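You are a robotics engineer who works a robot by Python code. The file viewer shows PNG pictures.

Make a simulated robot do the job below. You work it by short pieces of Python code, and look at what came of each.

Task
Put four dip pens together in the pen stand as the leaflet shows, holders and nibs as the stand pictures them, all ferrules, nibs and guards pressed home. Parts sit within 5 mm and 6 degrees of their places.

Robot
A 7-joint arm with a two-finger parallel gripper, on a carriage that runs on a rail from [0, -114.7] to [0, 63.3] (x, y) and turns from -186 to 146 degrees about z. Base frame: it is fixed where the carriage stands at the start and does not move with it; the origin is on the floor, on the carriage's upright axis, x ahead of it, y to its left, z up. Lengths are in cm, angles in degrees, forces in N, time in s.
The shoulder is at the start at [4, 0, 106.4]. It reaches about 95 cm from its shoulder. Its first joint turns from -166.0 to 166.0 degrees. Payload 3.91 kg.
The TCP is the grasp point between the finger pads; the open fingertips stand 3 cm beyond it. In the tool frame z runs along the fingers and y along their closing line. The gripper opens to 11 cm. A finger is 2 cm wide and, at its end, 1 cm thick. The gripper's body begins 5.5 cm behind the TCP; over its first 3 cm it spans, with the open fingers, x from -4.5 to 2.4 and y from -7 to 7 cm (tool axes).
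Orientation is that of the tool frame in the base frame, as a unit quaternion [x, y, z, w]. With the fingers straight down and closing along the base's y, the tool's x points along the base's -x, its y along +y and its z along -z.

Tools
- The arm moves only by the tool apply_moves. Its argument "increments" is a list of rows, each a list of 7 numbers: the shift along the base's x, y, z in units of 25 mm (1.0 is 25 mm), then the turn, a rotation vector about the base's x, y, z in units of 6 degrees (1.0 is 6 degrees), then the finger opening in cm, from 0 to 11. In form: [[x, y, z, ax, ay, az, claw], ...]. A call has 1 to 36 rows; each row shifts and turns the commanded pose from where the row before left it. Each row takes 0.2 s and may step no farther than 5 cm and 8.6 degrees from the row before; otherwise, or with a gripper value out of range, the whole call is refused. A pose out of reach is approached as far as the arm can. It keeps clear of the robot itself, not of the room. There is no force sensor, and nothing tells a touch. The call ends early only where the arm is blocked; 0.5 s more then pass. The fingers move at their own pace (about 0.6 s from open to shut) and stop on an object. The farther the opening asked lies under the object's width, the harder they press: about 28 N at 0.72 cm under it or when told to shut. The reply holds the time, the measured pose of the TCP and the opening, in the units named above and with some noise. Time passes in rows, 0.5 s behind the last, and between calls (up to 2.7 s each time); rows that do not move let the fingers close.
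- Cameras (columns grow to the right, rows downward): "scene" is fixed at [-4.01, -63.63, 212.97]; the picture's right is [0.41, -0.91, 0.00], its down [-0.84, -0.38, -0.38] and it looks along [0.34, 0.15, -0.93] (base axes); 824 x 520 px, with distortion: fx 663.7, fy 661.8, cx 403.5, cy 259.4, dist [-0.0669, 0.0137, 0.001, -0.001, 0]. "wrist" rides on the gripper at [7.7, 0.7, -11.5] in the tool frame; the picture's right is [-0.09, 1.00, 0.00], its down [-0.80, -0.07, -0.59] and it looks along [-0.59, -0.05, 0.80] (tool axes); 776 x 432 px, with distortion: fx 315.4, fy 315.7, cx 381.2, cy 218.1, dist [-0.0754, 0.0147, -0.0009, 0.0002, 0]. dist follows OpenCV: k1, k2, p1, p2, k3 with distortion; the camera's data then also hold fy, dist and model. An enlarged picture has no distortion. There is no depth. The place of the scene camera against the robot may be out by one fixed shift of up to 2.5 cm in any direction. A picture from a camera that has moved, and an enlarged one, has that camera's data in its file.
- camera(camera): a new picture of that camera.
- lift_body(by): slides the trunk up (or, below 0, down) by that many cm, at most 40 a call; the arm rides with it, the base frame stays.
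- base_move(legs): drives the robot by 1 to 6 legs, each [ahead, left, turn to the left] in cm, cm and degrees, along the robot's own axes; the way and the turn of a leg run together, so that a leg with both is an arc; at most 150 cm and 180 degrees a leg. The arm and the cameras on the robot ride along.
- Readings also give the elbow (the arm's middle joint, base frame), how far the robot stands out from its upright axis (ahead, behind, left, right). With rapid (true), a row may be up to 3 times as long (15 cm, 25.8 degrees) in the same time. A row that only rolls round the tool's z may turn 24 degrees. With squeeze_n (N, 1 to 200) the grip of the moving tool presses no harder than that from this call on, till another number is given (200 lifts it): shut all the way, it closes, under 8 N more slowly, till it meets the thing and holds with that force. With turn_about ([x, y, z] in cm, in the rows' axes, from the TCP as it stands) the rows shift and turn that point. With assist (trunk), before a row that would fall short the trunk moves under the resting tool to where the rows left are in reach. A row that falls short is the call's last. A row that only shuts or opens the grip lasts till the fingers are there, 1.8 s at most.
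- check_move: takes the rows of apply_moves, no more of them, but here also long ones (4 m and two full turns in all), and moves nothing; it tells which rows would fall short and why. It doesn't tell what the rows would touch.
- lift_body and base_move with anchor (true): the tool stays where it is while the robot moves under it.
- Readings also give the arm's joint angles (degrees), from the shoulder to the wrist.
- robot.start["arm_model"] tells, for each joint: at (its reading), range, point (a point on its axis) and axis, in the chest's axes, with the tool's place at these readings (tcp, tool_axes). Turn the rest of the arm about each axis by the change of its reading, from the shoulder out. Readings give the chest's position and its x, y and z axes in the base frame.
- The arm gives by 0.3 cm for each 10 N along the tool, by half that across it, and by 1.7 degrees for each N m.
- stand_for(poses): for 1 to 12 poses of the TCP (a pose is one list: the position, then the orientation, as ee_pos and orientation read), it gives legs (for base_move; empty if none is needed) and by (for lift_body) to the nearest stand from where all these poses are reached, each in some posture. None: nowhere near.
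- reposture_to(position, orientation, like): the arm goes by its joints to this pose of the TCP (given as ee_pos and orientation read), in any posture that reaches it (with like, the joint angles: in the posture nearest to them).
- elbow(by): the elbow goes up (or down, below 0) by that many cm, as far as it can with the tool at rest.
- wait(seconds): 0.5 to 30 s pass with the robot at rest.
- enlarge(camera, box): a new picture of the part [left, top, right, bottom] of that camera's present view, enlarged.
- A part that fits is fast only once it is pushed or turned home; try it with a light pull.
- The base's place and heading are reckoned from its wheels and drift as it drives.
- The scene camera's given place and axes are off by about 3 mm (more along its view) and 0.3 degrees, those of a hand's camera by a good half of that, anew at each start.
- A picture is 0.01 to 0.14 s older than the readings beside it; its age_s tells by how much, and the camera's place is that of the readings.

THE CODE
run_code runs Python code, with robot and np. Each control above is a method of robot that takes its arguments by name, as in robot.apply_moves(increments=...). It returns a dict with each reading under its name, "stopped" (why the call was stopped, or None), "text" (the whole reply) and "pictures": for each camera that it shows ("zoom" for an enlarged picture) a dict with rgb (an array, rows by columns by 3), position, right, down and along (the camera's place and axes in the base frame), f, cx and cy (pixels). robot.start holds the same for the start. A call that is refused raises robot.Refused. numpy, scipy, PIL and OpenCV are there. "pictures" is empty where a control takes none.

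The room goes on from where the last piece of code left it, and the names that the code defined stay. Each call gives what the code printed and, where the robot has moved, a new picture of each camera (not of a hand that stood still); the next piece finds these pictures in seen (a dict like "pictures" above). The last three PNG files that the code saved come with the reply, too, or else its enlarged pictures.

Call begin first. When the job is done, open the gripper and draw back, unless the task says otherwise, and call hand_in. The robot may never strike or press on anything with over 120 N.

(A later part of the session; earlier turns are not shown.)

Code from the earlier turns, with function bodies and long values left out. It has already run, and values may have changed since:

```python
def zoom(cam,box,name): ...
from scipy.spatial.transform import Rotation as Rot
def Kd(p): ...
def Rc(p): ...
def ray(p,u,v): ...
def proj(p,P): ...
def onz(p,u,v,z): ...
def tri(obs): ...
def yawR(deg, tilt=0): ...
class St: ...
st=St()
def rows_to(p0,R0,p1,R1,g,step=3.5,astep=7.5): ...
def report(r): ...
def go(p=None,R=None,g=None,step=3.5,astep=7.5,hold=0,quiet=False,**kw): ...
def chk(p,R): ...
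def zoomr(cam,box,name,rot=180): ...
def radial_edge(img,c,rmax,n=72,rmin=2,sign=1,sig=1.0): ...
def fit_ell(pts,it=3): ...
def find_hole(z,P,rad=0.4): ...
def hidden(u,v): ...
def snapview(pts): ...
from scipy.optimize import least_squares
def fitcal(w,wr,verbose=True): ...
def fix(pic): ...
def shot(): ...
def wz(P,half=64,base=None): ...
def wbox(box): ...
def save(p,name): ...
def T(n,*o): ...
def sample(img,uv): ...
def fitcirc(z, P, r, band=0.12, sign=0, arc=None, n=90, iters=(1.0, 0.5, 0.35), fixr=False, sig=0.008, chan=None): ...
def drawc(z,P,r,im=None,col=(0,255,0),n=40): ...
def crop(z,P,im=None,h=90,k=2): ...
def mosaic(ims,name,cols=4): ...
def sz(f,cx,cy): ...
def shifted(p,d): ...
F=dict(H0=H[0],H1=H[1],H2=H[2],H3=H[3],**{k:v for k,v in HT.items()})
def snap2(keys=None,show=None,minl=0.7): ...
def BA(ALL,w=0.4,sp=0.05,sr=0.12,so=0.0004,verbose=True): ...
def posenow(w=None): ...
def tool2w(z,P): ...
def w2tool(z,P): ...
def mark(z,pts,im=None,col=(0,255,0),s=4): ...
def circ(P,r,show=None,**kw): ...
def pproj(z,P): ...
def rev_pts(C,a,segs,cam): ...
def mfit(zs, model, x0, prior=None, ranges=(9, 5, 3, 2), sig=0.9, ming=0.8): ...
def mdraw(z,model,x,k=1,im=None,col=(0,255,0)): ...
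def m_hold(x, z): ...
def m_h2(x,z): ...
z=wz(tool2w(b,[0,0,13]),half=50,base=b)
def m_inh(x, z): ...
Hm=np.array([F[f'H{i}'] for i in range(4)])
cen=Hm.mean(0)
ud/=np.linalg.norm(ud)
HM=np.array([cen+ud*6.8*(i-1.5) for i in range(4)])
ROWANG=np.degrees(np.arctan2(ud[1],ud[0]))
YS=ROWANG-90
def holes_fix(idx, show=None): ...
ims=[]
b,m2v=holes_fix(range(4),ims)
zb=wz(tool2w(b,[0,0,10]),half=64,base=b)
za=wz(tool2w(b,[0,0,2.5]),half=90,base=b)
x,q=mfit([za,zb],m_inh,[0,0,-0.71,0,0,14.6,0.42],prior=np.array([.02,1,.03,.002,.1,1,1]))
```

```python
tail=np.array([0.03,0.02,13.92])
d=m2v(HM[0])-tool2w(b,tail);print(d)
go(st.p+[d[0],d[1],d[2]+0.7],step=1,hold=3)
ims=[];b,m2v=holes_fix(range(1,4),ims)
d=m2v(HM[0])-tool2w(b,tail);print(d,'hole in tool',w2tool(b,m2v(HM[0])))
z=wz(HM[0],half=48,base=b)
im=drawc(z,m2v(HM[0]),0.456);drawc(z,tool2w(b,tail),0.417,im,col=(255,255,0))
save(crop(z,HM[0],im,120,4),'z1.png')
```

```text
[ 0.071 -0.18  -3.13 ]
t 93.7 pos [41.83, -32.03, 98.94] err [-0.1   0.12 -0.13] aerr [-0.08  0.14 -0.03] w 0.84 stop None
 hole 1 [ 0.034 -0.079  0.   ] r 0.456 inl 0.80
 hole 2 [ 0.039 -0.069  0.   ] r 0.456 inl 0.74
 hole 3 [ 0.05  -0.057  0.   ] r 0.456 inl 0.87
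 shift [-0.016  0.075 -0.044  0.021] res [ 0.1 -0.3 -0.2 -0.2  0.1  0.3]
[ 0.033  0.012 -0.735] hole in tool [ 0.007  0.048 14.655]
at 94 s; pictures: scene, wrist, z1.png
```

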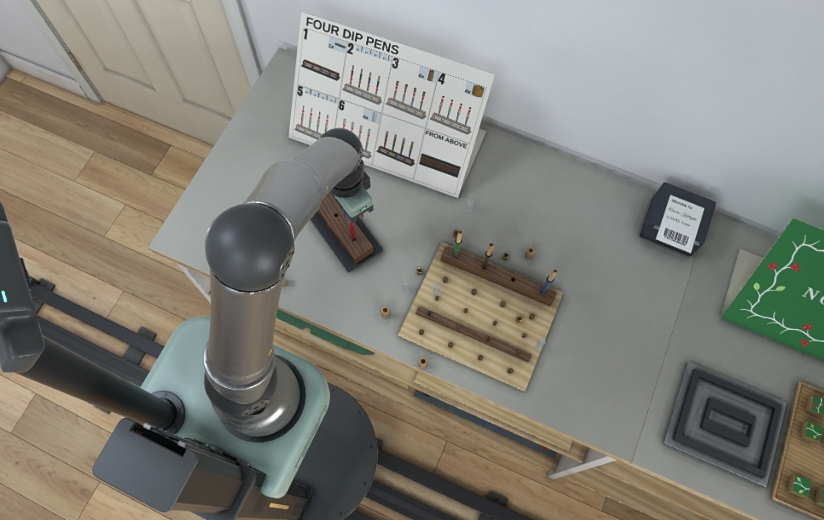

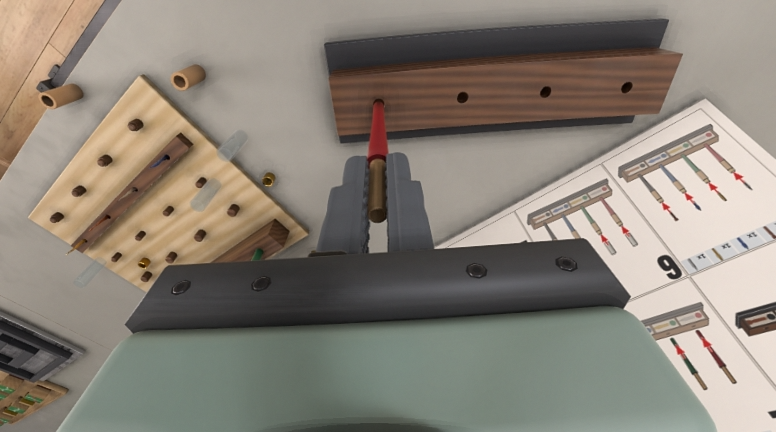

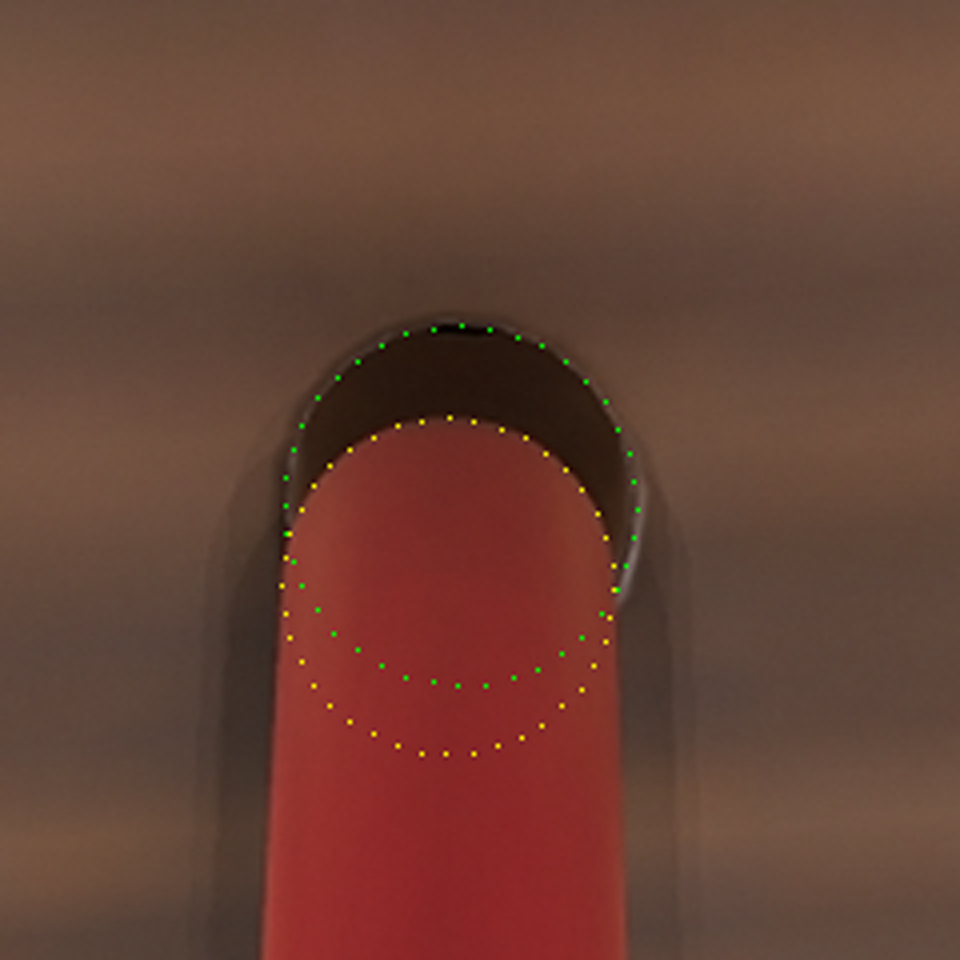

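```python
def m_inh2(x,z):
    C=tool2w(z,x[:3]);a=z['tR'].apply(np.array([x[3],x[4],-1.]))
    return C,a,[('arc',0,0.31,100,260,20),('arc',-4.36,.447,130,230,14),('arc',-4.36,0.715,145,215,14),('side',-7.5,-11.0,0.532,0.43,20)]
def inhand(x0=[0,0.017,-0.74,0,0]):
    b=shot();za=wz(tool2w(b,[0,0,3.5]),half=115,base=b)
    x,q=mfit([za],m_inh2,x0,prior=np.array([.02,1,1,.002,.1]));print(' inhand',x,q);return x
inhand()
go(st.p+[d[0],d[1],-0.4],step=0.4,hold=1)
go(st.p+[0,0,-0.8],step=0.15,hold=2)
inhand()
b,m2v=holes_fix(range(1,4));print('hole in tool',w2tool(b,m2v(HM[0])))
z=wz(HM[0],half=48,base=b)
save(crop(z,HM[0],None,120,3),'z1.png')
```

```text
inhand [ 0.021  0.007 -0.758 -0.003 -0.001] [[0.75, 1.0, 1.0, 1.0]]
t 94.5 pos [41.8, -31.91, 98.49] err [-0.16  0.23 -0.18] aerr [-0.08  0.14 -0.03] w 0.84 stop None
t 96.6 pos [41.83, -31.96, 97.83] err [-0.13  0.18 -0.04] aerr [-0.08  0.14 -0.03] w 0.84 stop None
 inhand [ 0.021  0.006 -0.758 -0.003 -0.002] [[0.75, 1.0, 1.0, 1.0]]
 hole 1 [ 0.047 -0.034  0.   ] r 0.456 inl 0.81
 hole 2 [ 0.053 -0.034  0.   ] r 0.455 inl 0.78
 hole 3 [ 0.064 -0.026  0.   ] r 0.456 inl 0.82
 shift [-0.034  0.028 -0.028  0.046] res [ 0.1  0.1 -0.2 -0.3  0.1  0.2]
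hole in tool [ 0.007  0.047 13.521]
at 97 s; pictures: scene, wrist, z1.png
```

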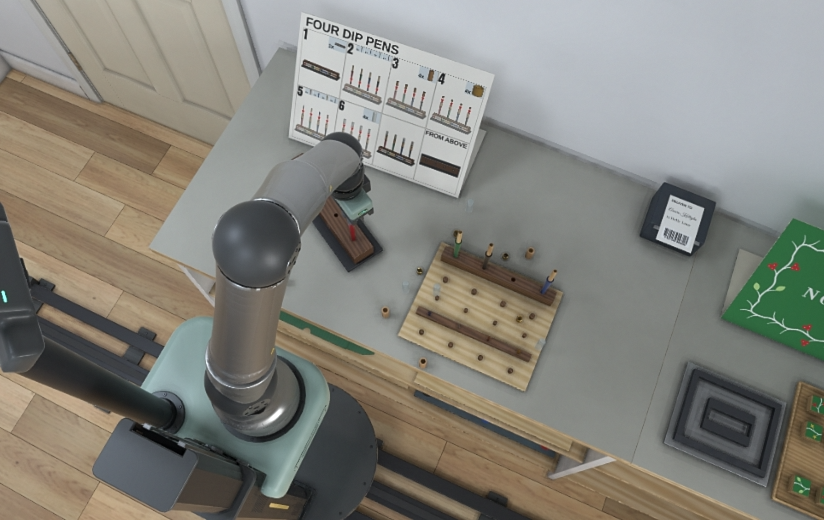

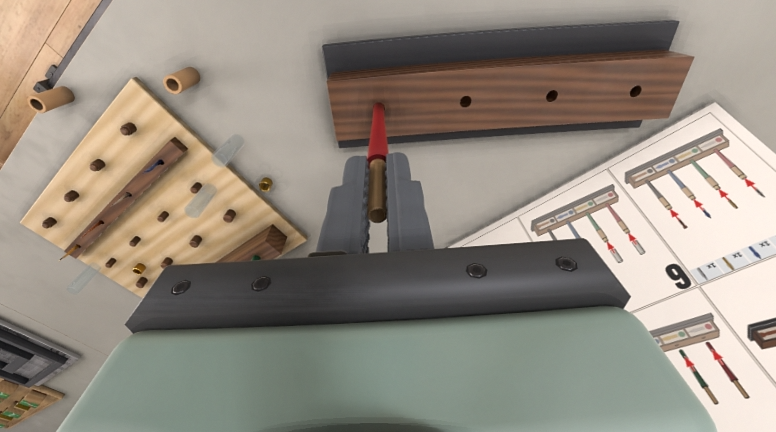

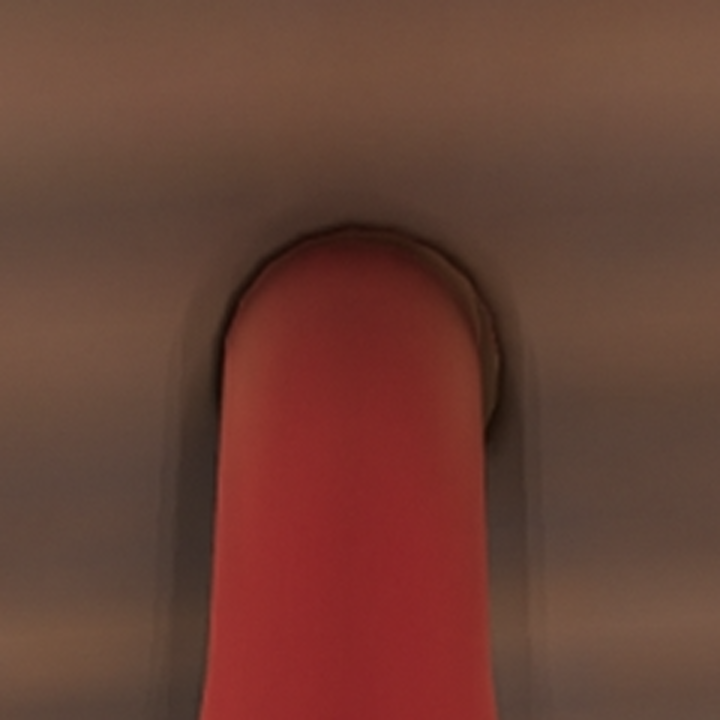

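```python
go([st.p[0]+0.01,st.p[1]+0.02,95.7],step=0.3,hold=2)
def state():
    x=inhand();b,m2v=holes_fix(range(1,4));h=w2tool(b,m2v(HM[0]));print('hole in tool',h,'top above stand',h[2]-x[2])
state()
go(st.p+[0,0,-0.3],step=0.1,hold=2,squeeze_n=10);state()
go(st.p+[0,0,-0.3],step=0.1,hold=2);state()
save(wz(HM[0]+[0,0,5],half=110),'z1.png')
```

```text
t 98.7 pos [41.89, -31.94, 95.65] err [-0.08  0.18 -0.05] aerr [-0.08  0.14 -0.03] w 0.84 stop None
 inhand [ 0.029  0.015 -0.773 -0.004 -0.001] [[0.7, 1.0, 1.0, 1.0]]
 hole 1 [0.021 0.013 0.   ] r 0.455 inl 0.80
 hole 2 [0.024 0.005 0.   ] r 0.455 inl 0.76
 hole 3 [0.03  0.007 0.   ] r 0.454 inl 0.82
 shift [-0.02  -0.017 -0.     0.041] res [ 0.   0.3 -0.1 -0.4  0.1  0.1]
hole in tool [ 0.067  0.041 11.372] top above stand 12.145365730979261
t 99.8 pos [41.87, -32.03, 95.27] err [-0.1   0.09 -0.13] aerr [-0.08  0.14 -0.03] w 0.84 stop None
 inhand [ 0.029  0.015 -0.772 -0.004 -0.001] [[0.75, 1.0, 1.0, 1.0]]
 hole 1 [ 0.001 -0.044  0.   ] r 0.454 inl 0.80
 hole 2 [ 0.001 -0.066  0.   ] r 0.454 inl 0.76
 hole 3 [ 0.    -0.079  0.   ] r 0.454 inl 0.83
 shift [-0.018  0.032  0.045  0.071] res [ 0.1  0.3  0.  -0.4 -0.1 -0. ]
hole in tool [ 0.06   0.041 11.074] top above stand 11.845929460875647
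t 100.9 pos [41.9, -31.98, 95.22] err [-0.07  0.14  0.12] aerr [-0.22  0.06 -0.03] w 0.85 stop None
 inhand [ 0.029  0.012 -0.779 -0.004  0.001] [[0.7, 1.0, 1.0, 1.0]]
 hole 1 [-0.05  -0.078  0.   ] r 0.452 inl 0.80
 hole 2 [-0.069 -0.128  0.   ] r 0.452 inl 0.73
 hole 3 [-0.091 -0.177  0.   ] r 0.448 inl 0.80
 shift [-0.015  0.06   0.161  0.069] res [ 0.3  0.5  0.1 -0.1 -0.4 -0.5]
hole in tool [ 0.063 -0.008 11.027] top above stand 11.805735762299198
at 101 s; pictures: scene, wrist, z1.png
```

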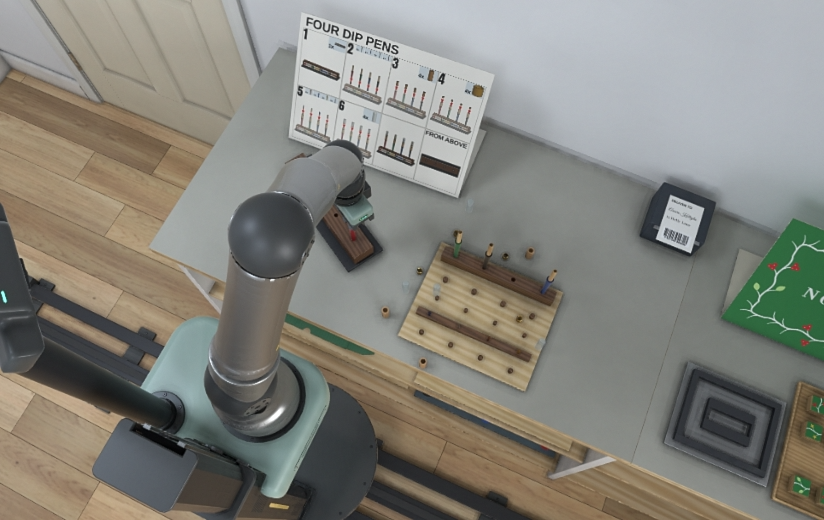

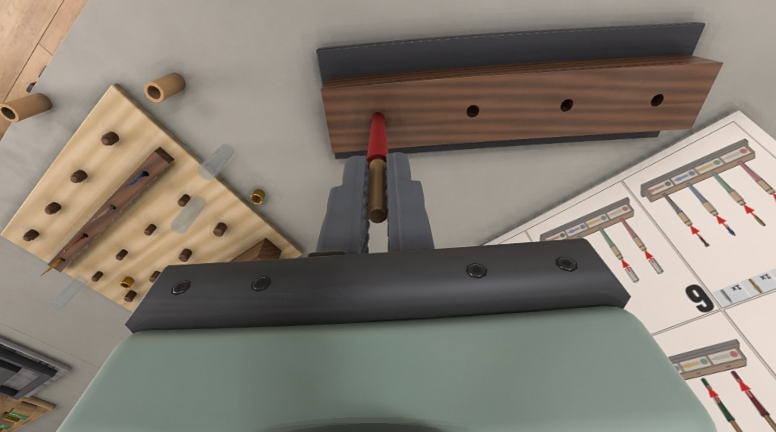

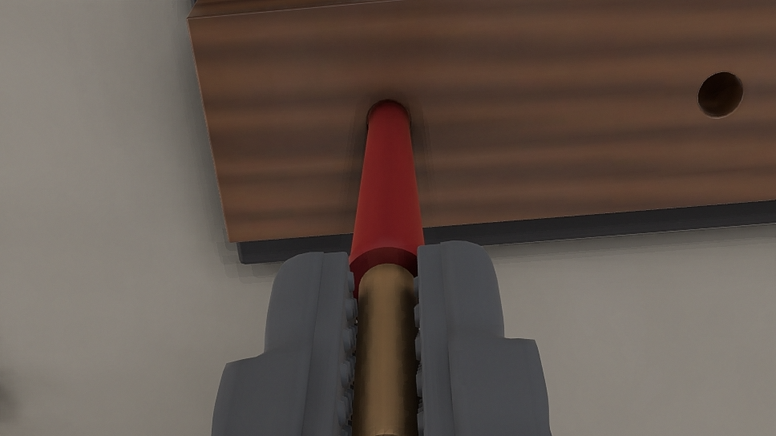

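```python
go(st.p+[0,0,0.22],step=0.2,hold=1)
go(g=1.5,hold=2);go(g=3.5,hold=1)
go(st.p+[0,0,6],step=2,hold=3)
b,m2v=holes_fix(range(1,4))
def m_h3(x,z):
    a=np.array([x[3],x[4],1.])
    return x[:3],a,[('side',-0.4,-3.4,.447,.447,20),('arc',0,0.31,60,300,30),('arc',-4.36,.447,110,250,20),('arc',-4.36,0.715,70,290,30),('side',-7.5,-11.0,0.532,0.43,20)]
z=wz(HM[0]+[0,0,7],half=90,base=b)
x,q=mfit(z,m_h3,[*m2v(HM[0]+[0,0,11.8]),0,0],prior=np.array([1,1,.02,.02,.02]));print(x,q,x[:3]-m2v(HM[0]))
save(mdraw(z,m_h3,x),'z1.png')
go([st.p[0],st.p[1],104])
go([47.57,-53.03,104],yawR(0))
go([47.57,-53.03,100.3],hold=3)
```

```text
t 101.6 pos [41.91, -31.98, 95.23] err [-0.06  0.14 -0.09] aerr [-0.22  0.06 -0.03] w 0.84 stop None
t 102.6 pos [41.9, -31.99, 95.36] err [-0.07  0.13  0.04] aerr [-0.19  0.17 -0.03] w 1.44 stop None
t 103.4 pos [41.91, -31.99, 95.36] err [-0.06  0.13  0.04] aerr [-0.22  0.06 -0.03] w 3.44 stop None
t 104.7 pos [42.01, -31.99, 101.34] err [0.04 0.13 0.02] aerr [-0.11  0.03 -0.03] w 3.44 stop None
 hole 1 [ 0.155 -0.026  0.   ] r 0.456 inl 0.82
 hole 2 [ 0.171 -0.021  0.   ] r 0.455 inl 0.82
 hole 3 [ 0.189 -0.004  0.   ] r 0.456 inl 0.88
 shift [-0.127  0.016 -0.072  0.082] res [ 0.1  0.1  0.  -0.5  0.1  0.3]
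[ 41.969 -32.02   96.173   0.001  -0.003] [[1.0, 1.0, 1.0, 0.67, 1.0]] [-0.01  -0.02  11.802]
t 105.4 pos [41.8, -32.06, 103.97] err [-0.17  0.06 -0.03] aerr [-0.11  0.03 -0.03] w 3.44 stop None
t 107.2 pos [47.51, -53.08, 104.15] err [-0.06 -0.05  0.15] aerr [ 0.11  0.23 -0.11] w 3.44 stop None
t 108.3 pos [47.4, -52.87, 100.43] err [-0.17  0.16  0.13] aerr [-0.11  0.23 -0.11] w 3.44 stop None
at 108 s; pictures: scene, wrist, z1.png
```

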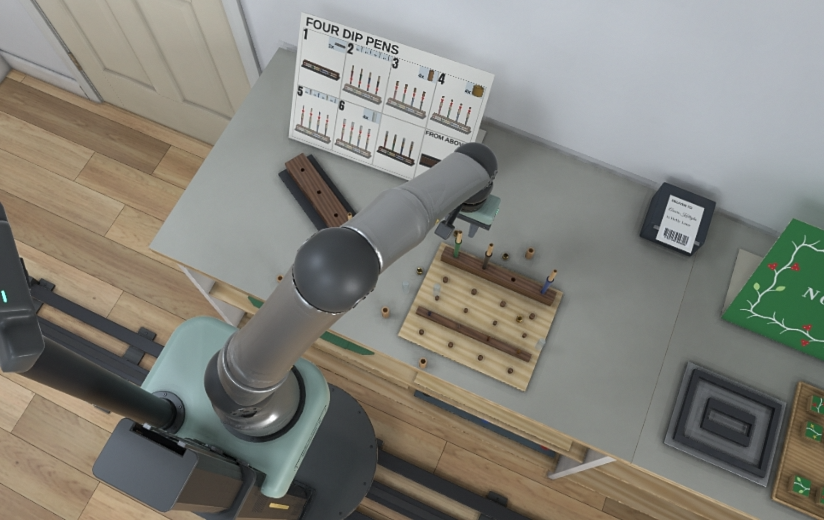

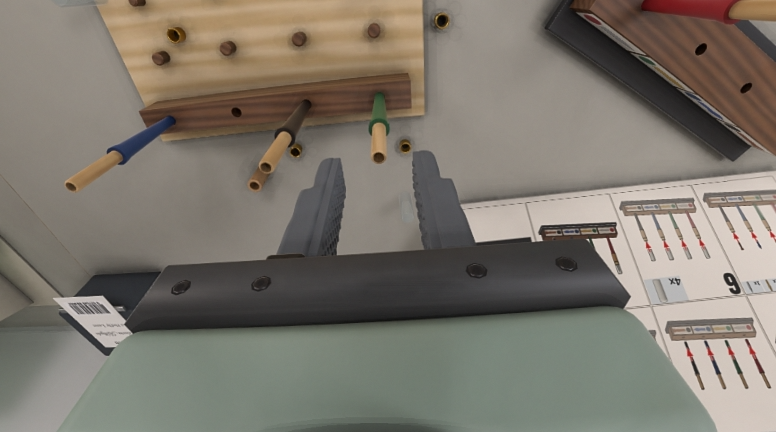

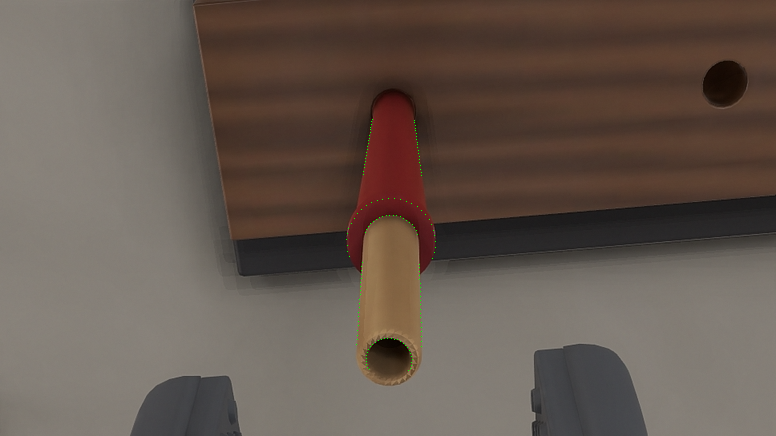

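```python
def pick_holder(k):
    for zz in (95.0,None):
        b=shot();z=wz(F[k]-[0,0,4.5],half=90 if zz else 125,base=b)
        x,q=mfit(z,m_h3,[*F[k],0,0],prior=np.array([1,1,.03,.002,.002]),ranges=(14,9,5,3,2))
        t=w2tool(z,x[:3]);print(k,x,q,'tool',t);assert min(q[0][:3])>0.5
        d=x[:3]-tool2w(z,[0,0,t[2]])
        if zz: go([st.p[0]+d[0],st.p[1]+d[1],zz],step=2,hold=3)
        elif np.hypot(d[0],d[1])>0.03: go(st.p+[d[0],d[1],0],hold=2)
    go(g=1.4,hold=1,quiet=True);go(g=0,hold=6,squeeze_n=25)
    assert 0.7<st.last['gripper_width']<0.95
    go(st.p+[0,0,4],step=0.8,quiet=True);go([st.p[0],st.p[1],113],hold=1)
def m_inh3(x,z):
    C=tool2w(z,x[:3]);a=z['tR'].apply(np.array([x[3],x[4],-1.]))
    return C,a,[('arc',0,0.31,100,260,20),('arc',-4.36,.447,130,230,14),('arc',-4.36,0.715,145,215,14),('side',-7.5,-11.3,0.532,0.422,20),('side',-12.2,-14.3,.417,.417,14),('arc',-14.66,.417,110,250,24)]
def meas_tail(b):
    za=wz(tool2w(b,[0,0,2.5]),half=90,base=b);zb=wz(tool2w(b,[0,0,10]),half=64,base=b)
    x,q=mfit([za,zb],m_inh3,[0,0,-0.73,0,0],prior=np.array([.02,1,.03,.01,.1]))
    t=x[:3]-14.66*np.array([x[3],x[4],-1]);print(' inhand',x,q,'tail',t);return t
def hover_holder(i):
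    global tail
    go([HM[i][0],HM[i][1],113],yawR(YS),quiet=True)
    go([HM[i][0],HM[i][1],102.3],step=2.5,hold=3)
    b,m2v=holes_fix(range(i,4));tail=meas_tail(b)
    d=m2v(HM[i])-tool2w(b,tail);print(d)
    go(st.p+[d[0],d[1],d[2]+0.8],step=1,hold=3)
    return look_hole(i)
def look_hole(i):
    b=shot();z=wz(HM[i],half=48,base=b)
    f=fitcirc(z,HM[i],0.456,sign=1,band=0.15,arc=(100,260),fixr=True,iters=(1,.5,.3))
    d=f['P']-tool2w(b,tail);print('hole',f['P'],f['inl'],'d',d)
    im=drawc(z,f['P'],0.456);drawc(z,tool2w(b,tail),0.417,im,col=(255,255,0))
    save(crop(z,HM[i],im,120,3),'z1.png');return d
pick_holder('green');d=hover_holder(1)
```

```text
green [ 47.415 -52.893  95.743   0.002  -0.001] [[1.0, 0.97, 1.0, 0.97, 1.0]] tool [0.051 0.054 4.629]
t 109.6 pos [47.33, -52.77, 94.94] err [-0.19  0.21 -0.06] aerr [-0.11  0.23 -0.11] w 3.44 stop None
green [ 47.441 -52.989  95.736   0.001  -0.001] [[0.95, 1.0, 1.0, 1.0, 1.0]] tool [-0.025 -0.127 -0.769]
t 110.3 pos [47.49, -52.84, 95.0] err [-0.05  0.26  0.  ] aerr [-0.11  0.23 -0.11] w 3.44 stop None
t 114.2 pos [47.49, -52.84, 95.0] err [-0.05  0.26  0.  ] aerr [-0.11  0.23 -0.11] w 0.82 stop None
t 117.1 pos [47.52, -52.98, 112.95] err [-0.02  0.12 -0.05] aerr [-0.11  0.11 -0.11] w 0.82 stop None
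t 120.8 pos [45.08, -26.08, 102.28] err [-0.21  0.03 -0.02] aerr [0.25 0.05 0.08] w 0.82 stop None
 hole 1 [ 0.017 -0.011  0.   ] r 0.456 inl 0.91
 hole 2 [ 0.019 -0.018  0.   ] r 0.456 inl 0.82
 hole 3 [ 0.017 -0.011  0.   ] r 0.454 inl 0.87
 shift [-0.018  0.013  0.001  0.001] res [-0.   0.3  0.2 -0.6 -0.1  0.3]
 inhand [ 0.007  0.017 -0.763  0.003 -0.001] [[0.75, 1.0, 1.0, 0.7, 0.0, 0.0], [0.0, 0.0, 1.0, 0.95, 1.0, 1.0]] tail [-0.031  0.027 13.897]
[ 0.102 -0.07  -4.092]
t 122.3 pos [45.35, -26.09, 98.91] err [-0.05  0.09 -0.1 ] aerr [0.25 0.05 0.08] w 0.82 stop None
hole [ 45.379 -26.128  84.3  ] 0.8444444444444444 d [-0.025 -0.041 -0.757]
at 122 s; pictures: scene, wrist, z1.png
```

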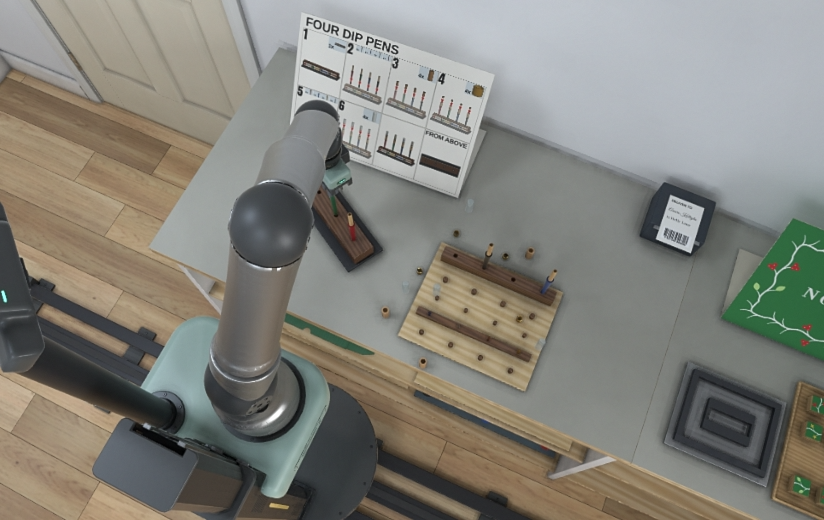

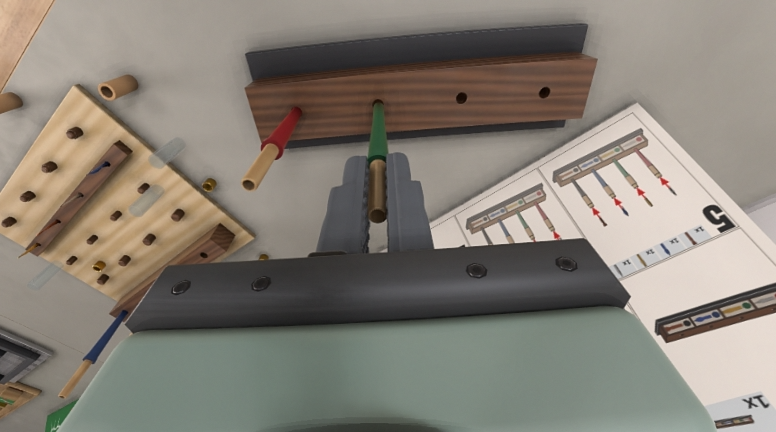

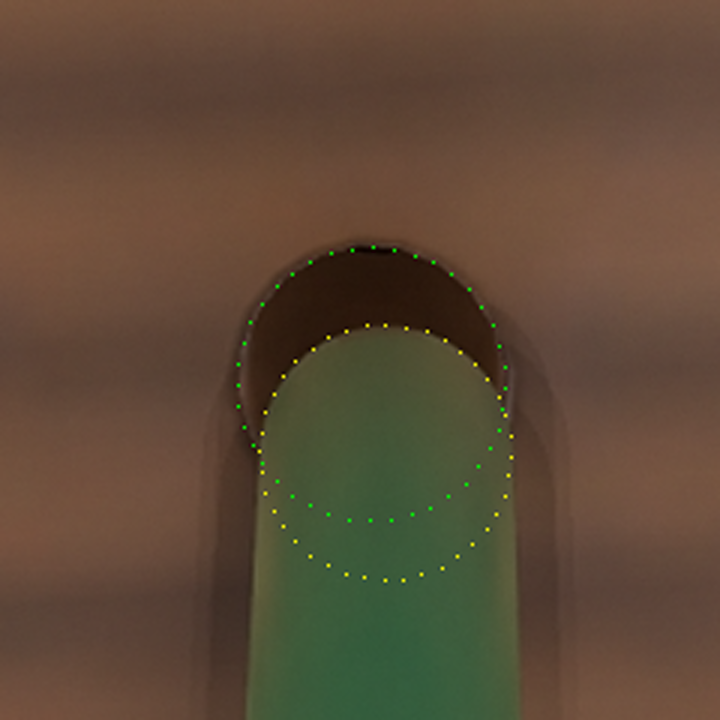

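```python
def insert_holder(i,d):
    go(st.p+[d[0],d[1],d[2]+0.35],step=0.4,hold=2)
    d=look_hole(i)
    if np.hypot(d[0],d[1])>0.03:
        go(st.p+[d[0],d[1],0],hold=2);d=look_hole(i)
    z0=st.p[2]+d[2]   # commanded height with the tail at the mouth
    go([st.p[0],st.p[1],z0-0.6],step=0.15,hold=2)
    x=inhand()
    assert abs(x[2]+0.76)<0.08 and st.last['ee_pos'][2]-st.p[2]<0.3
    save(crop(wz(HM[i],half=48),HM[i],None,120,3),'z2.png')
    go([st.p[0],st.p[1],z0-2.5],step=0.3,quiet=True)
    go([st.p[0],st.p[1],z0-2.92],step=0.1,hold=2)
    inhand()
    go(g=1.5,hold=2,quiet=True);go(g=3.5,hold=1,quiet=True)
    go(st.p+[0,0,6],step=2,hold=3)
    b=shot();z=wz(HM[i]+[0,0,7],half=90,base=b)
    x,q=mfit(z,m_h3,[*(HM[i]+[0,0,11.8]),0,0],prior=np.array([1,1,.1,.005,.005]),ranges=(14,9,5,3,2));print(x,q,x[:3]-HM[i])
    save(mdraw(z,m_h3,x),'z3.png')
    go([st.p[0],st.p[1],104],quiet=True)
insert_holder(1,d)
```

```text
t 123.2 pos [45.26, -26.03, 98.68] err [-0.11  0.19  0.08] aerr [0.25 0.05 0.08] w 0.82 stop None
hole [ 45.293 -26.089  84.3  ] 0.6555555555555556 d [-0.05  -0.016 -0.447]
t 123.9 pos [45.26, -26.04, 98.7] err [-0.06  0.19  0.1 ] aerr [0.25 0.05 0.08] w 0.82 stop None
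hole [ 45.269 -26.103  84.3  ] 0.7 d [-0.052 -0.018 -0.458]
t 126.0 pos [45.29, -26.16, 97.55] err [-0.03  0.07  0.01] aerr [ 0.22 -0.06  0.08] w 0.82 stop None
 inhand [ 0.004  0.014 -0.762 -0.001 -0.001] [[0.75, 1.0, 1.0, 1.0]]
t 129.2 pos [45.26, -26.23, 95.4] err [-0.06  0.    0.18] aerr [0.25 0.05 0.08] w 0.82 stop None
 inhand [ 0.006  0.015 -0.766 -0.001 -0.001] [[0.7, 1.0, 1.0, 1.0]]
t 132.3 pos [45.14, -26.19, 101.32] err [-0.18  0.04  0.1 ] aerr [ 0.22 -0.06  0.08] w 3.54 stop None
[ 45.223 -26.145  96.161   0.002  -0.001] [[1.0, 0.9, 1.0, 0.6, 1.0]] [-0.071 -0.038 11.861]
at 133 s; pictures: scene, wrist, z1.png, z2.png, z3.png
```

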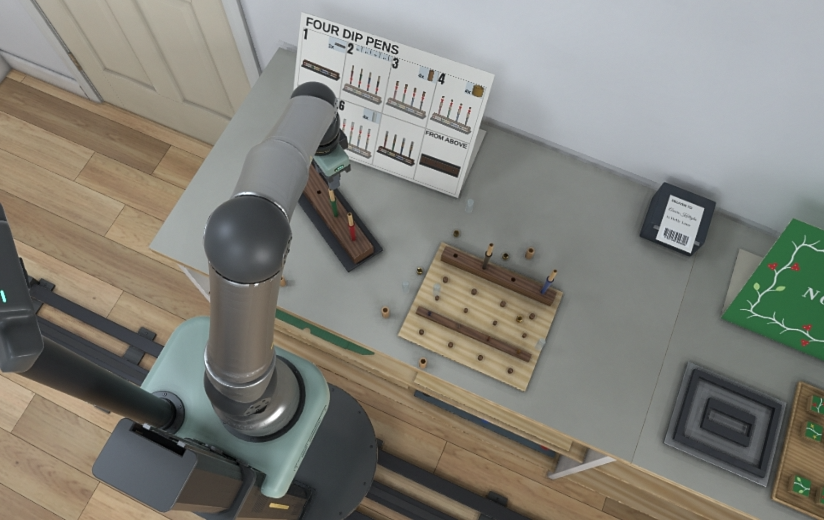

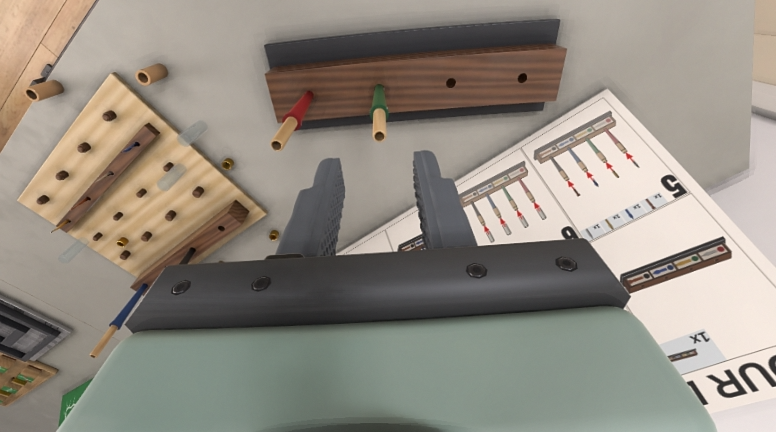

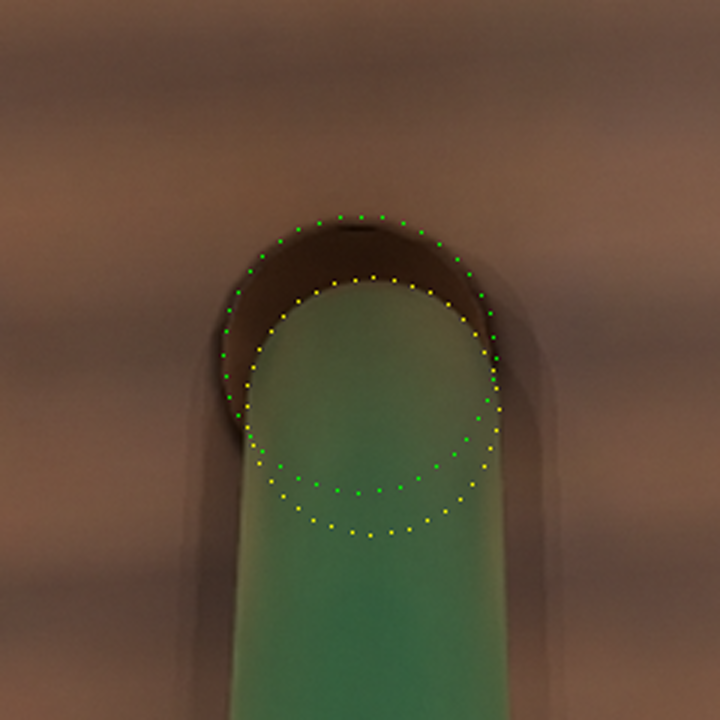

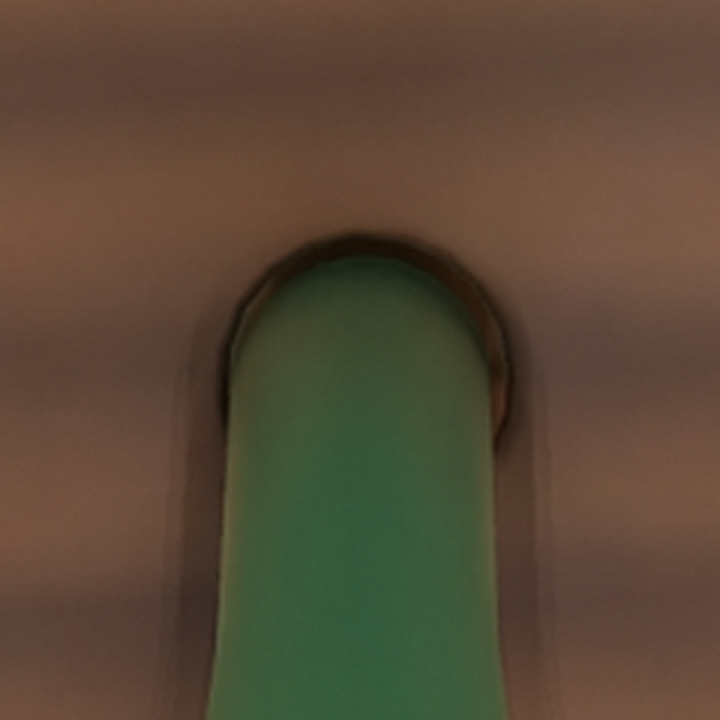

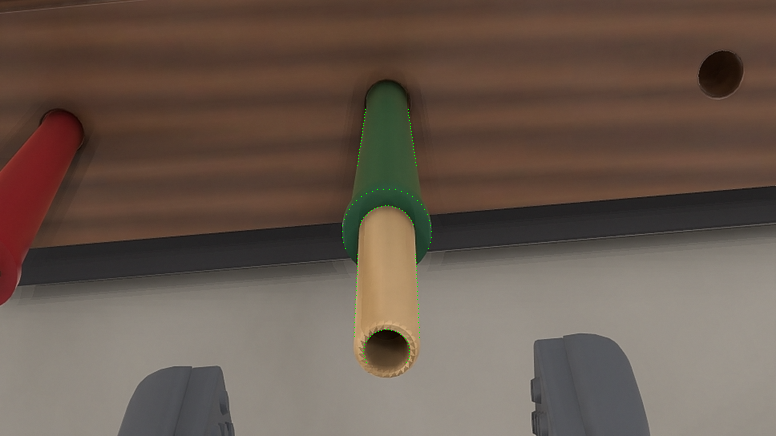

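```python
def to_holder(k):
    go([F[k][0],F[k][1],104],yawR(0),g=3.5,quiet=True);go([F[k][0],F[k][1],100.3],hold=3)
to_holder('blue');pick_holder('blue');d=hover_holder(2)
assert np.hypot(d[0],d[1])<0.2
insert_holder(2,d)
```

```text
t 137.3 pos [47.47, -72.46, 100.22] err [-0.13  0.12 -0.08] aerr [ 0.23 -0.11 -0.34] w 3.54 stop None
blue [ 47.468 -72.502  95.68    0.004  -0.001] [[1.0, 0.93, 1.0, 1.0, 1.0]] tool [0.066 0.002 4.576]
t 138.6 pos [47.52, -72.36, 95.07] err [-0.02  0.22  0.07] aerr [ 0.23 -0.11 -0.34] w 3.54 stop None
blue [ 47.559 -72.463  95.733   0.005  -0.001] [[0.97, 0.9, 1.0, 1.0, 1.0]] tool [-0.032 -0.003 -0.694]
t 139.3 pos [47.52, -72.37, 95.1] err [-0.05  0.21  0.1 ] aerr [ 0.23 -0.11 -0.34] w 3.54 stop None
t 142.4 pos [47.52, -72.37, 95.1] err [-0.05  0.21  0.1 ] aerr [ 0.11 -0.11  0.11] w 0.83 stop None
t 146.3 pos [47.45, -72.52, 113.07] err [-0.12  0.06  0.07] aerr [-0.23  0.11  0.23] w 0.83 stop None
t 151.8 pos [48.62, -20.23, 102.18] err [-0.11  0.01 -0.12] aerr [0.   0.   0.22] w 0.83 stop None
 hole 2 [ 0.04  -0.077  0.   ] r 0.457 inl 0.90
 hole 3 [ 0.052 -0.09   0.   ] r 0.455 inl 0.80
 shift [-0.051  0.067  0.007  0.117] res [ 0.   0.2  0.1 -0.4]
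 inhand [ 0.025  0.02  -0.756  0.    -0.001] [[0.85, 1.0, 1.0, 0.65, 0.0, 0.0], [0.0, 0.29, 1.0, 1.0, 1.0, 1.0]] tail [ 0.023  0.036 13.904]
[ 0.104 -0.127 -4.037]
t 153.3 pos [48.78, -20.18, 99.12] err [-0.05  0.19  0.06] aerr [0.   0.   0.22] w 0.83 stop None
hole [ 48.791 -20.298  84.3  ] 0.8555555555555555 d [-0.012 -0.076 -0.891]
t 154.2 pos [48.81, -20.36, 98.46] err [-0.01  0.08 -0.06] aerr [0.   0.   0.22] w 0.83 stop None
hole [ 48.73  -20.268  84.3  ] 0.6222222222222222 d [-0.084  0.087 -0.284]
t 154.9 pos [48.63, -20.28, 98.62] err [-0.11  0.08  0.1 ] aerr [ 0.13 -0.39  0.22] w 0.83 stop None
hole [ 48.682 -20.256  84.3  ] 0.7555555555555555 d [-0.047 -0.002 -0.373]
t 156.8 pos [48.67, -20.29, 97.57] err [-0.07  0.07  0.02] aerr [-0.08  0.14  0.22] w 0.83 stop None
 inhand [ 0.013  0.01  -0.741 -0.002 -0.002] [[0.7, 1.0, 1.0, 1.0]]
t 160.0 pos [48.68, -20.19, 95.42] err [-0.06  0.17  0.19] aerr [-0.08  0.14  0.22] w 0.83 stop None
 inhand [ 0.005  0.009 -0.726 -0.001 -0.003] [[0.7, 1.0, 1.0, 1.0]]
t 163.1 pos [48.52, -20.38, 101.26] err [-0.22 -0.02  0.03] aerr [-0.11  0.03  0.08] w 3.52 stop None
[ 48.665 -20.311  96.128   0.001  -0.001] [[1.0, 1.0, 1.0, 0.57, 1.0]] [-0.065 -0.072 11.829]
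at 164 s; pictures: scene, wrist, z1.png, z2.png, z3.png
```

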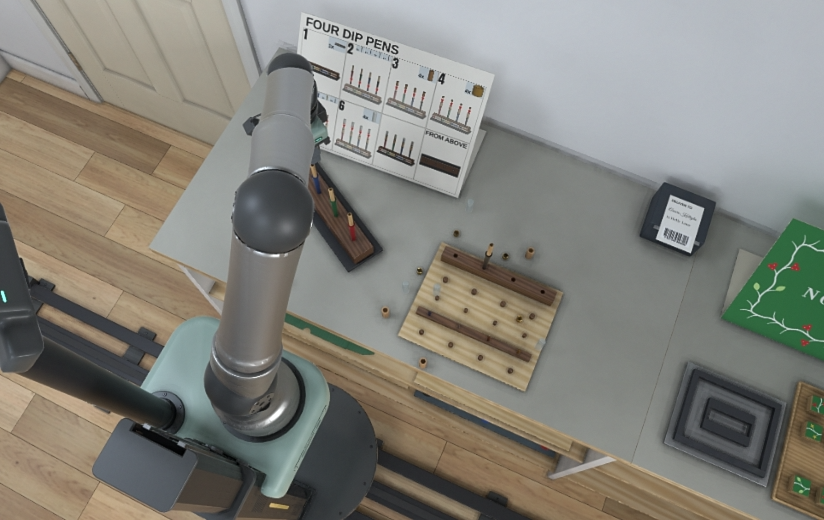

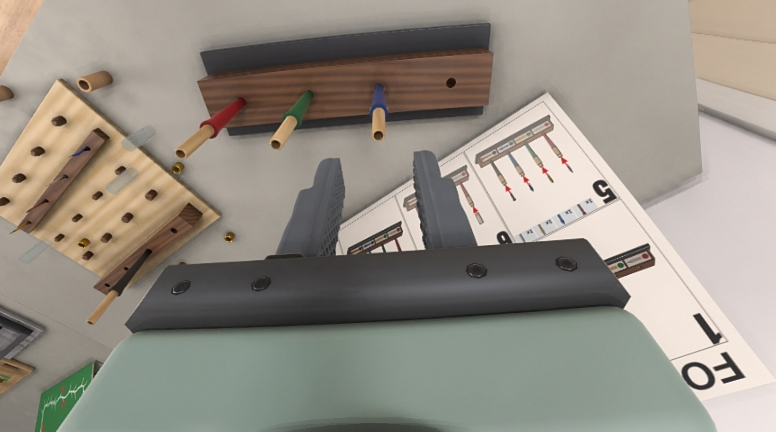

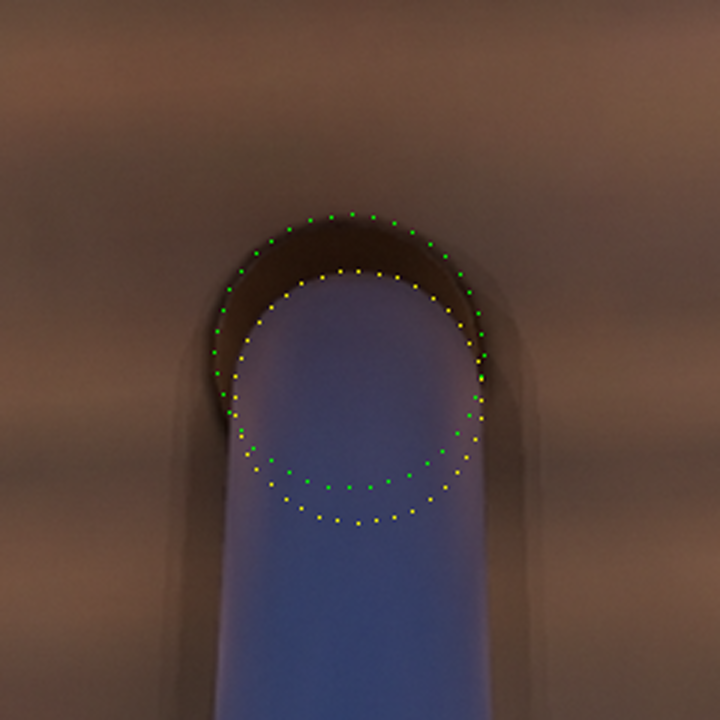

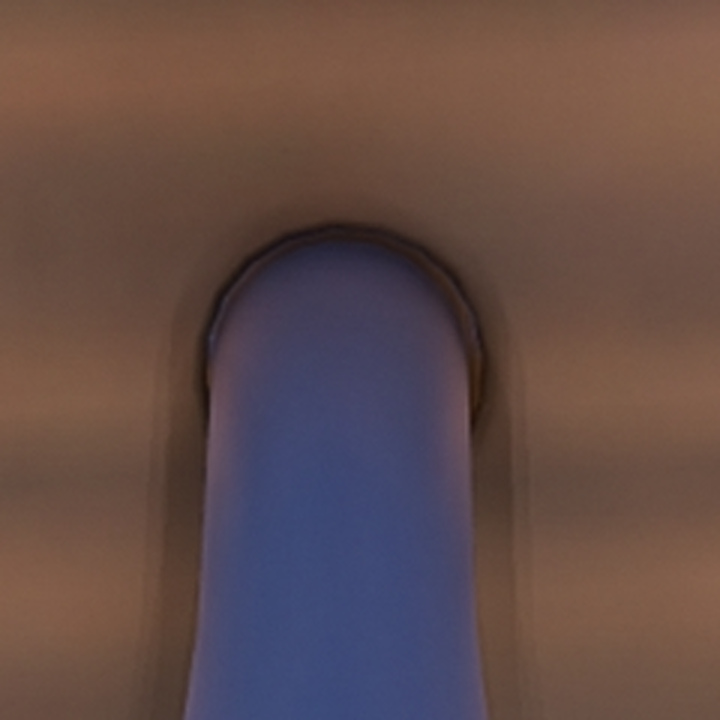

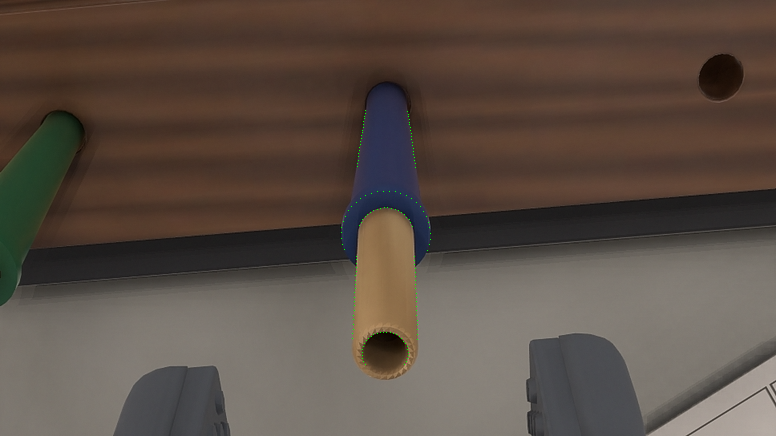

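```python
to_holder('black');pick_holder('black');d=hover_holder(3)
```

```text
t 167.6 pos [47.45, -59.44, 100.32] err [-0.13  0.1   0.02] aerr [ 0.   -0.23  0.  ] w 3.52 stop None
black [ 47.476 -59.488  95.7     0.003  -0.001] [[1.0, 1.0, 1.0, 0.87, 0.72]] tool [ 0.045 -0.003  4.611]
t 168.9 pos [47.29, -59.42, 95.04] err [-0.25  0.12  0.04] aerr [ 0.   -0.23  0.  ] w 3.52 stop None
black [ 47.517 -59.479  95.727   0.003  -0.002] [[0.97, 0.97, 1.0, 0.93, 0.72]] tool [-0.116 -0.004 -0.704]
t 169.6 pos [47.48, -59.47, 95.03] err [-0.18  0.08  0.03] aerr [ 0.   -0.23  0.  ] w 3.52 stop None
t 172.7 pos [47.48, -59.47, 95.04] err [-0.18  0.08  0.04] aerr [ 0.   -0.23  0.  ] w 0.83 stop None
t 175.4 pos [47.5, -59.63, 113.05] err [-0.16 -0.08  0.05] aerr [ 0.   -0.34  0.  ] w 0.83 stop None
t 180.2 pos [52.11, -14.28, 102.21] err [-0.06  0.09 -0.09] aerr [-0.06 -0.22 -0.03] w 0.83 stop None
 hole 3 [0.052 0.052 0.   ] r 0.457 inl 0.92
 shift [-0.046 -0.045 -0.003 -0.054] res [0.1 0.1]
 inhand [ 0.068  0.019 -0.707 -0.004 -0.001] [[0.75, 1.0, 1.0, 0.6, 0.0, 0.0], [0.0, 0.71, 1.0, 0.97, 0.89, 0.92]] tail [ 0.125  0.031 13.953]
[ 0.144 -0.081 -3.994]
t 181.7 pos [52.37, -14.49, 99.02] err [ 0.06 -0.04 -0.09] aerr [-0.03 -0.11 -0.03] w 0.83 stop None
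hole [ 52.189 -14.349  84.3  ] 0.9 d [-0.076  0.037 -0.805]
at 182 s; pictures: scene, wrist, z1.png
```

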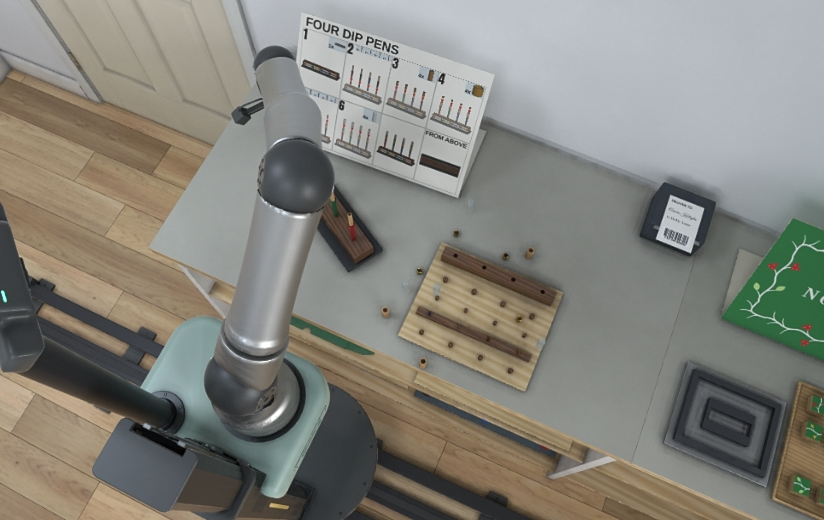

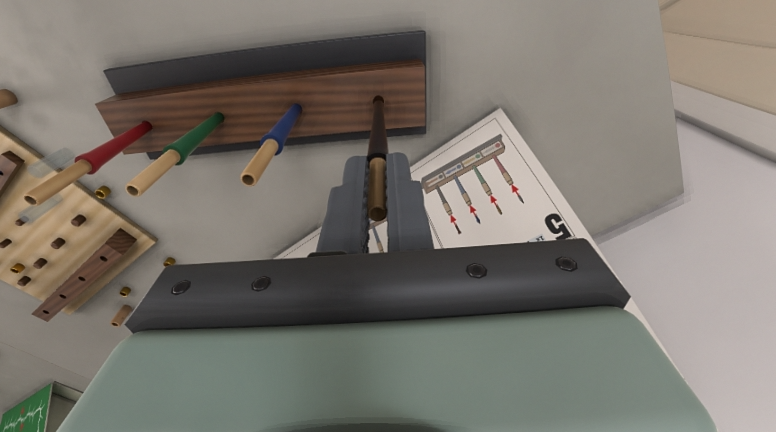

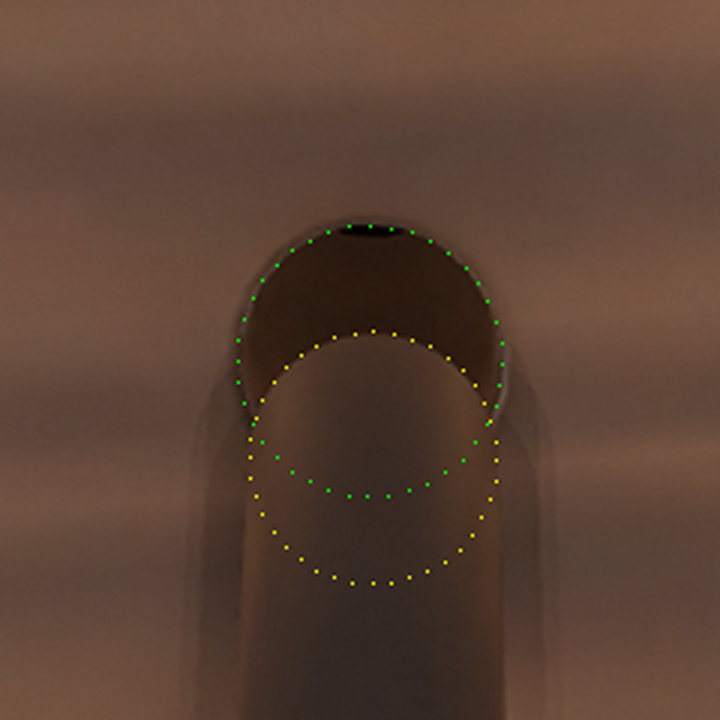

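```python
insert_holder(3,d)
chk([F['c4'][0],F['c4'][1],83.5],yawR(0))
for k in ['c1','c2','c3']:
    for yaw in (0,-30,-60):
        print(k,yaw,end=' ');chk([F[k][0],F[k][1],84],yawR(yaw))
print(st.last['text'])
```

```text
t 182.6 pos [52.18, -14.37, 98.75] err [-0.05  0.04  0.1 ] aerr [-0.03 -0.11 -0.03] w 0.83 stop None
hole [ 52.148 -14.309  84.3  ] 0.6555555555555556 d [ 0.021 -0.005 -0.452]
t 184.7 pos [52.11, -14.51, 97.55] err [-0.12 -0.1  -0.05] aerr [-0.03 -0.11 -0.03] w 0.83 stop None
 inhand [ 0.004 -0.017 -0.528 -0.    -0.004] [[0.6, 1.0, 1.0, 0.85]]
Traceback (most recent call last):
  File "code35", line 2, in <module>
    insert_holder(3,d)
    ~~~~~~~~~~~~~^^^^^
  File "code32", line 10, in insert_holder
    assert abs(x[2]+0.76)<0.08 and st.last['ee_pos'][2]-st.p[2]<0.3
           ^^^^^^^^^^^^^^^^^^^^^^^^^^^^^^^^^^^^^^^^^^^^^^^^^^^^^^^^
AssertionError
at 185 s; pictures: scene, wrist, z1.png
```

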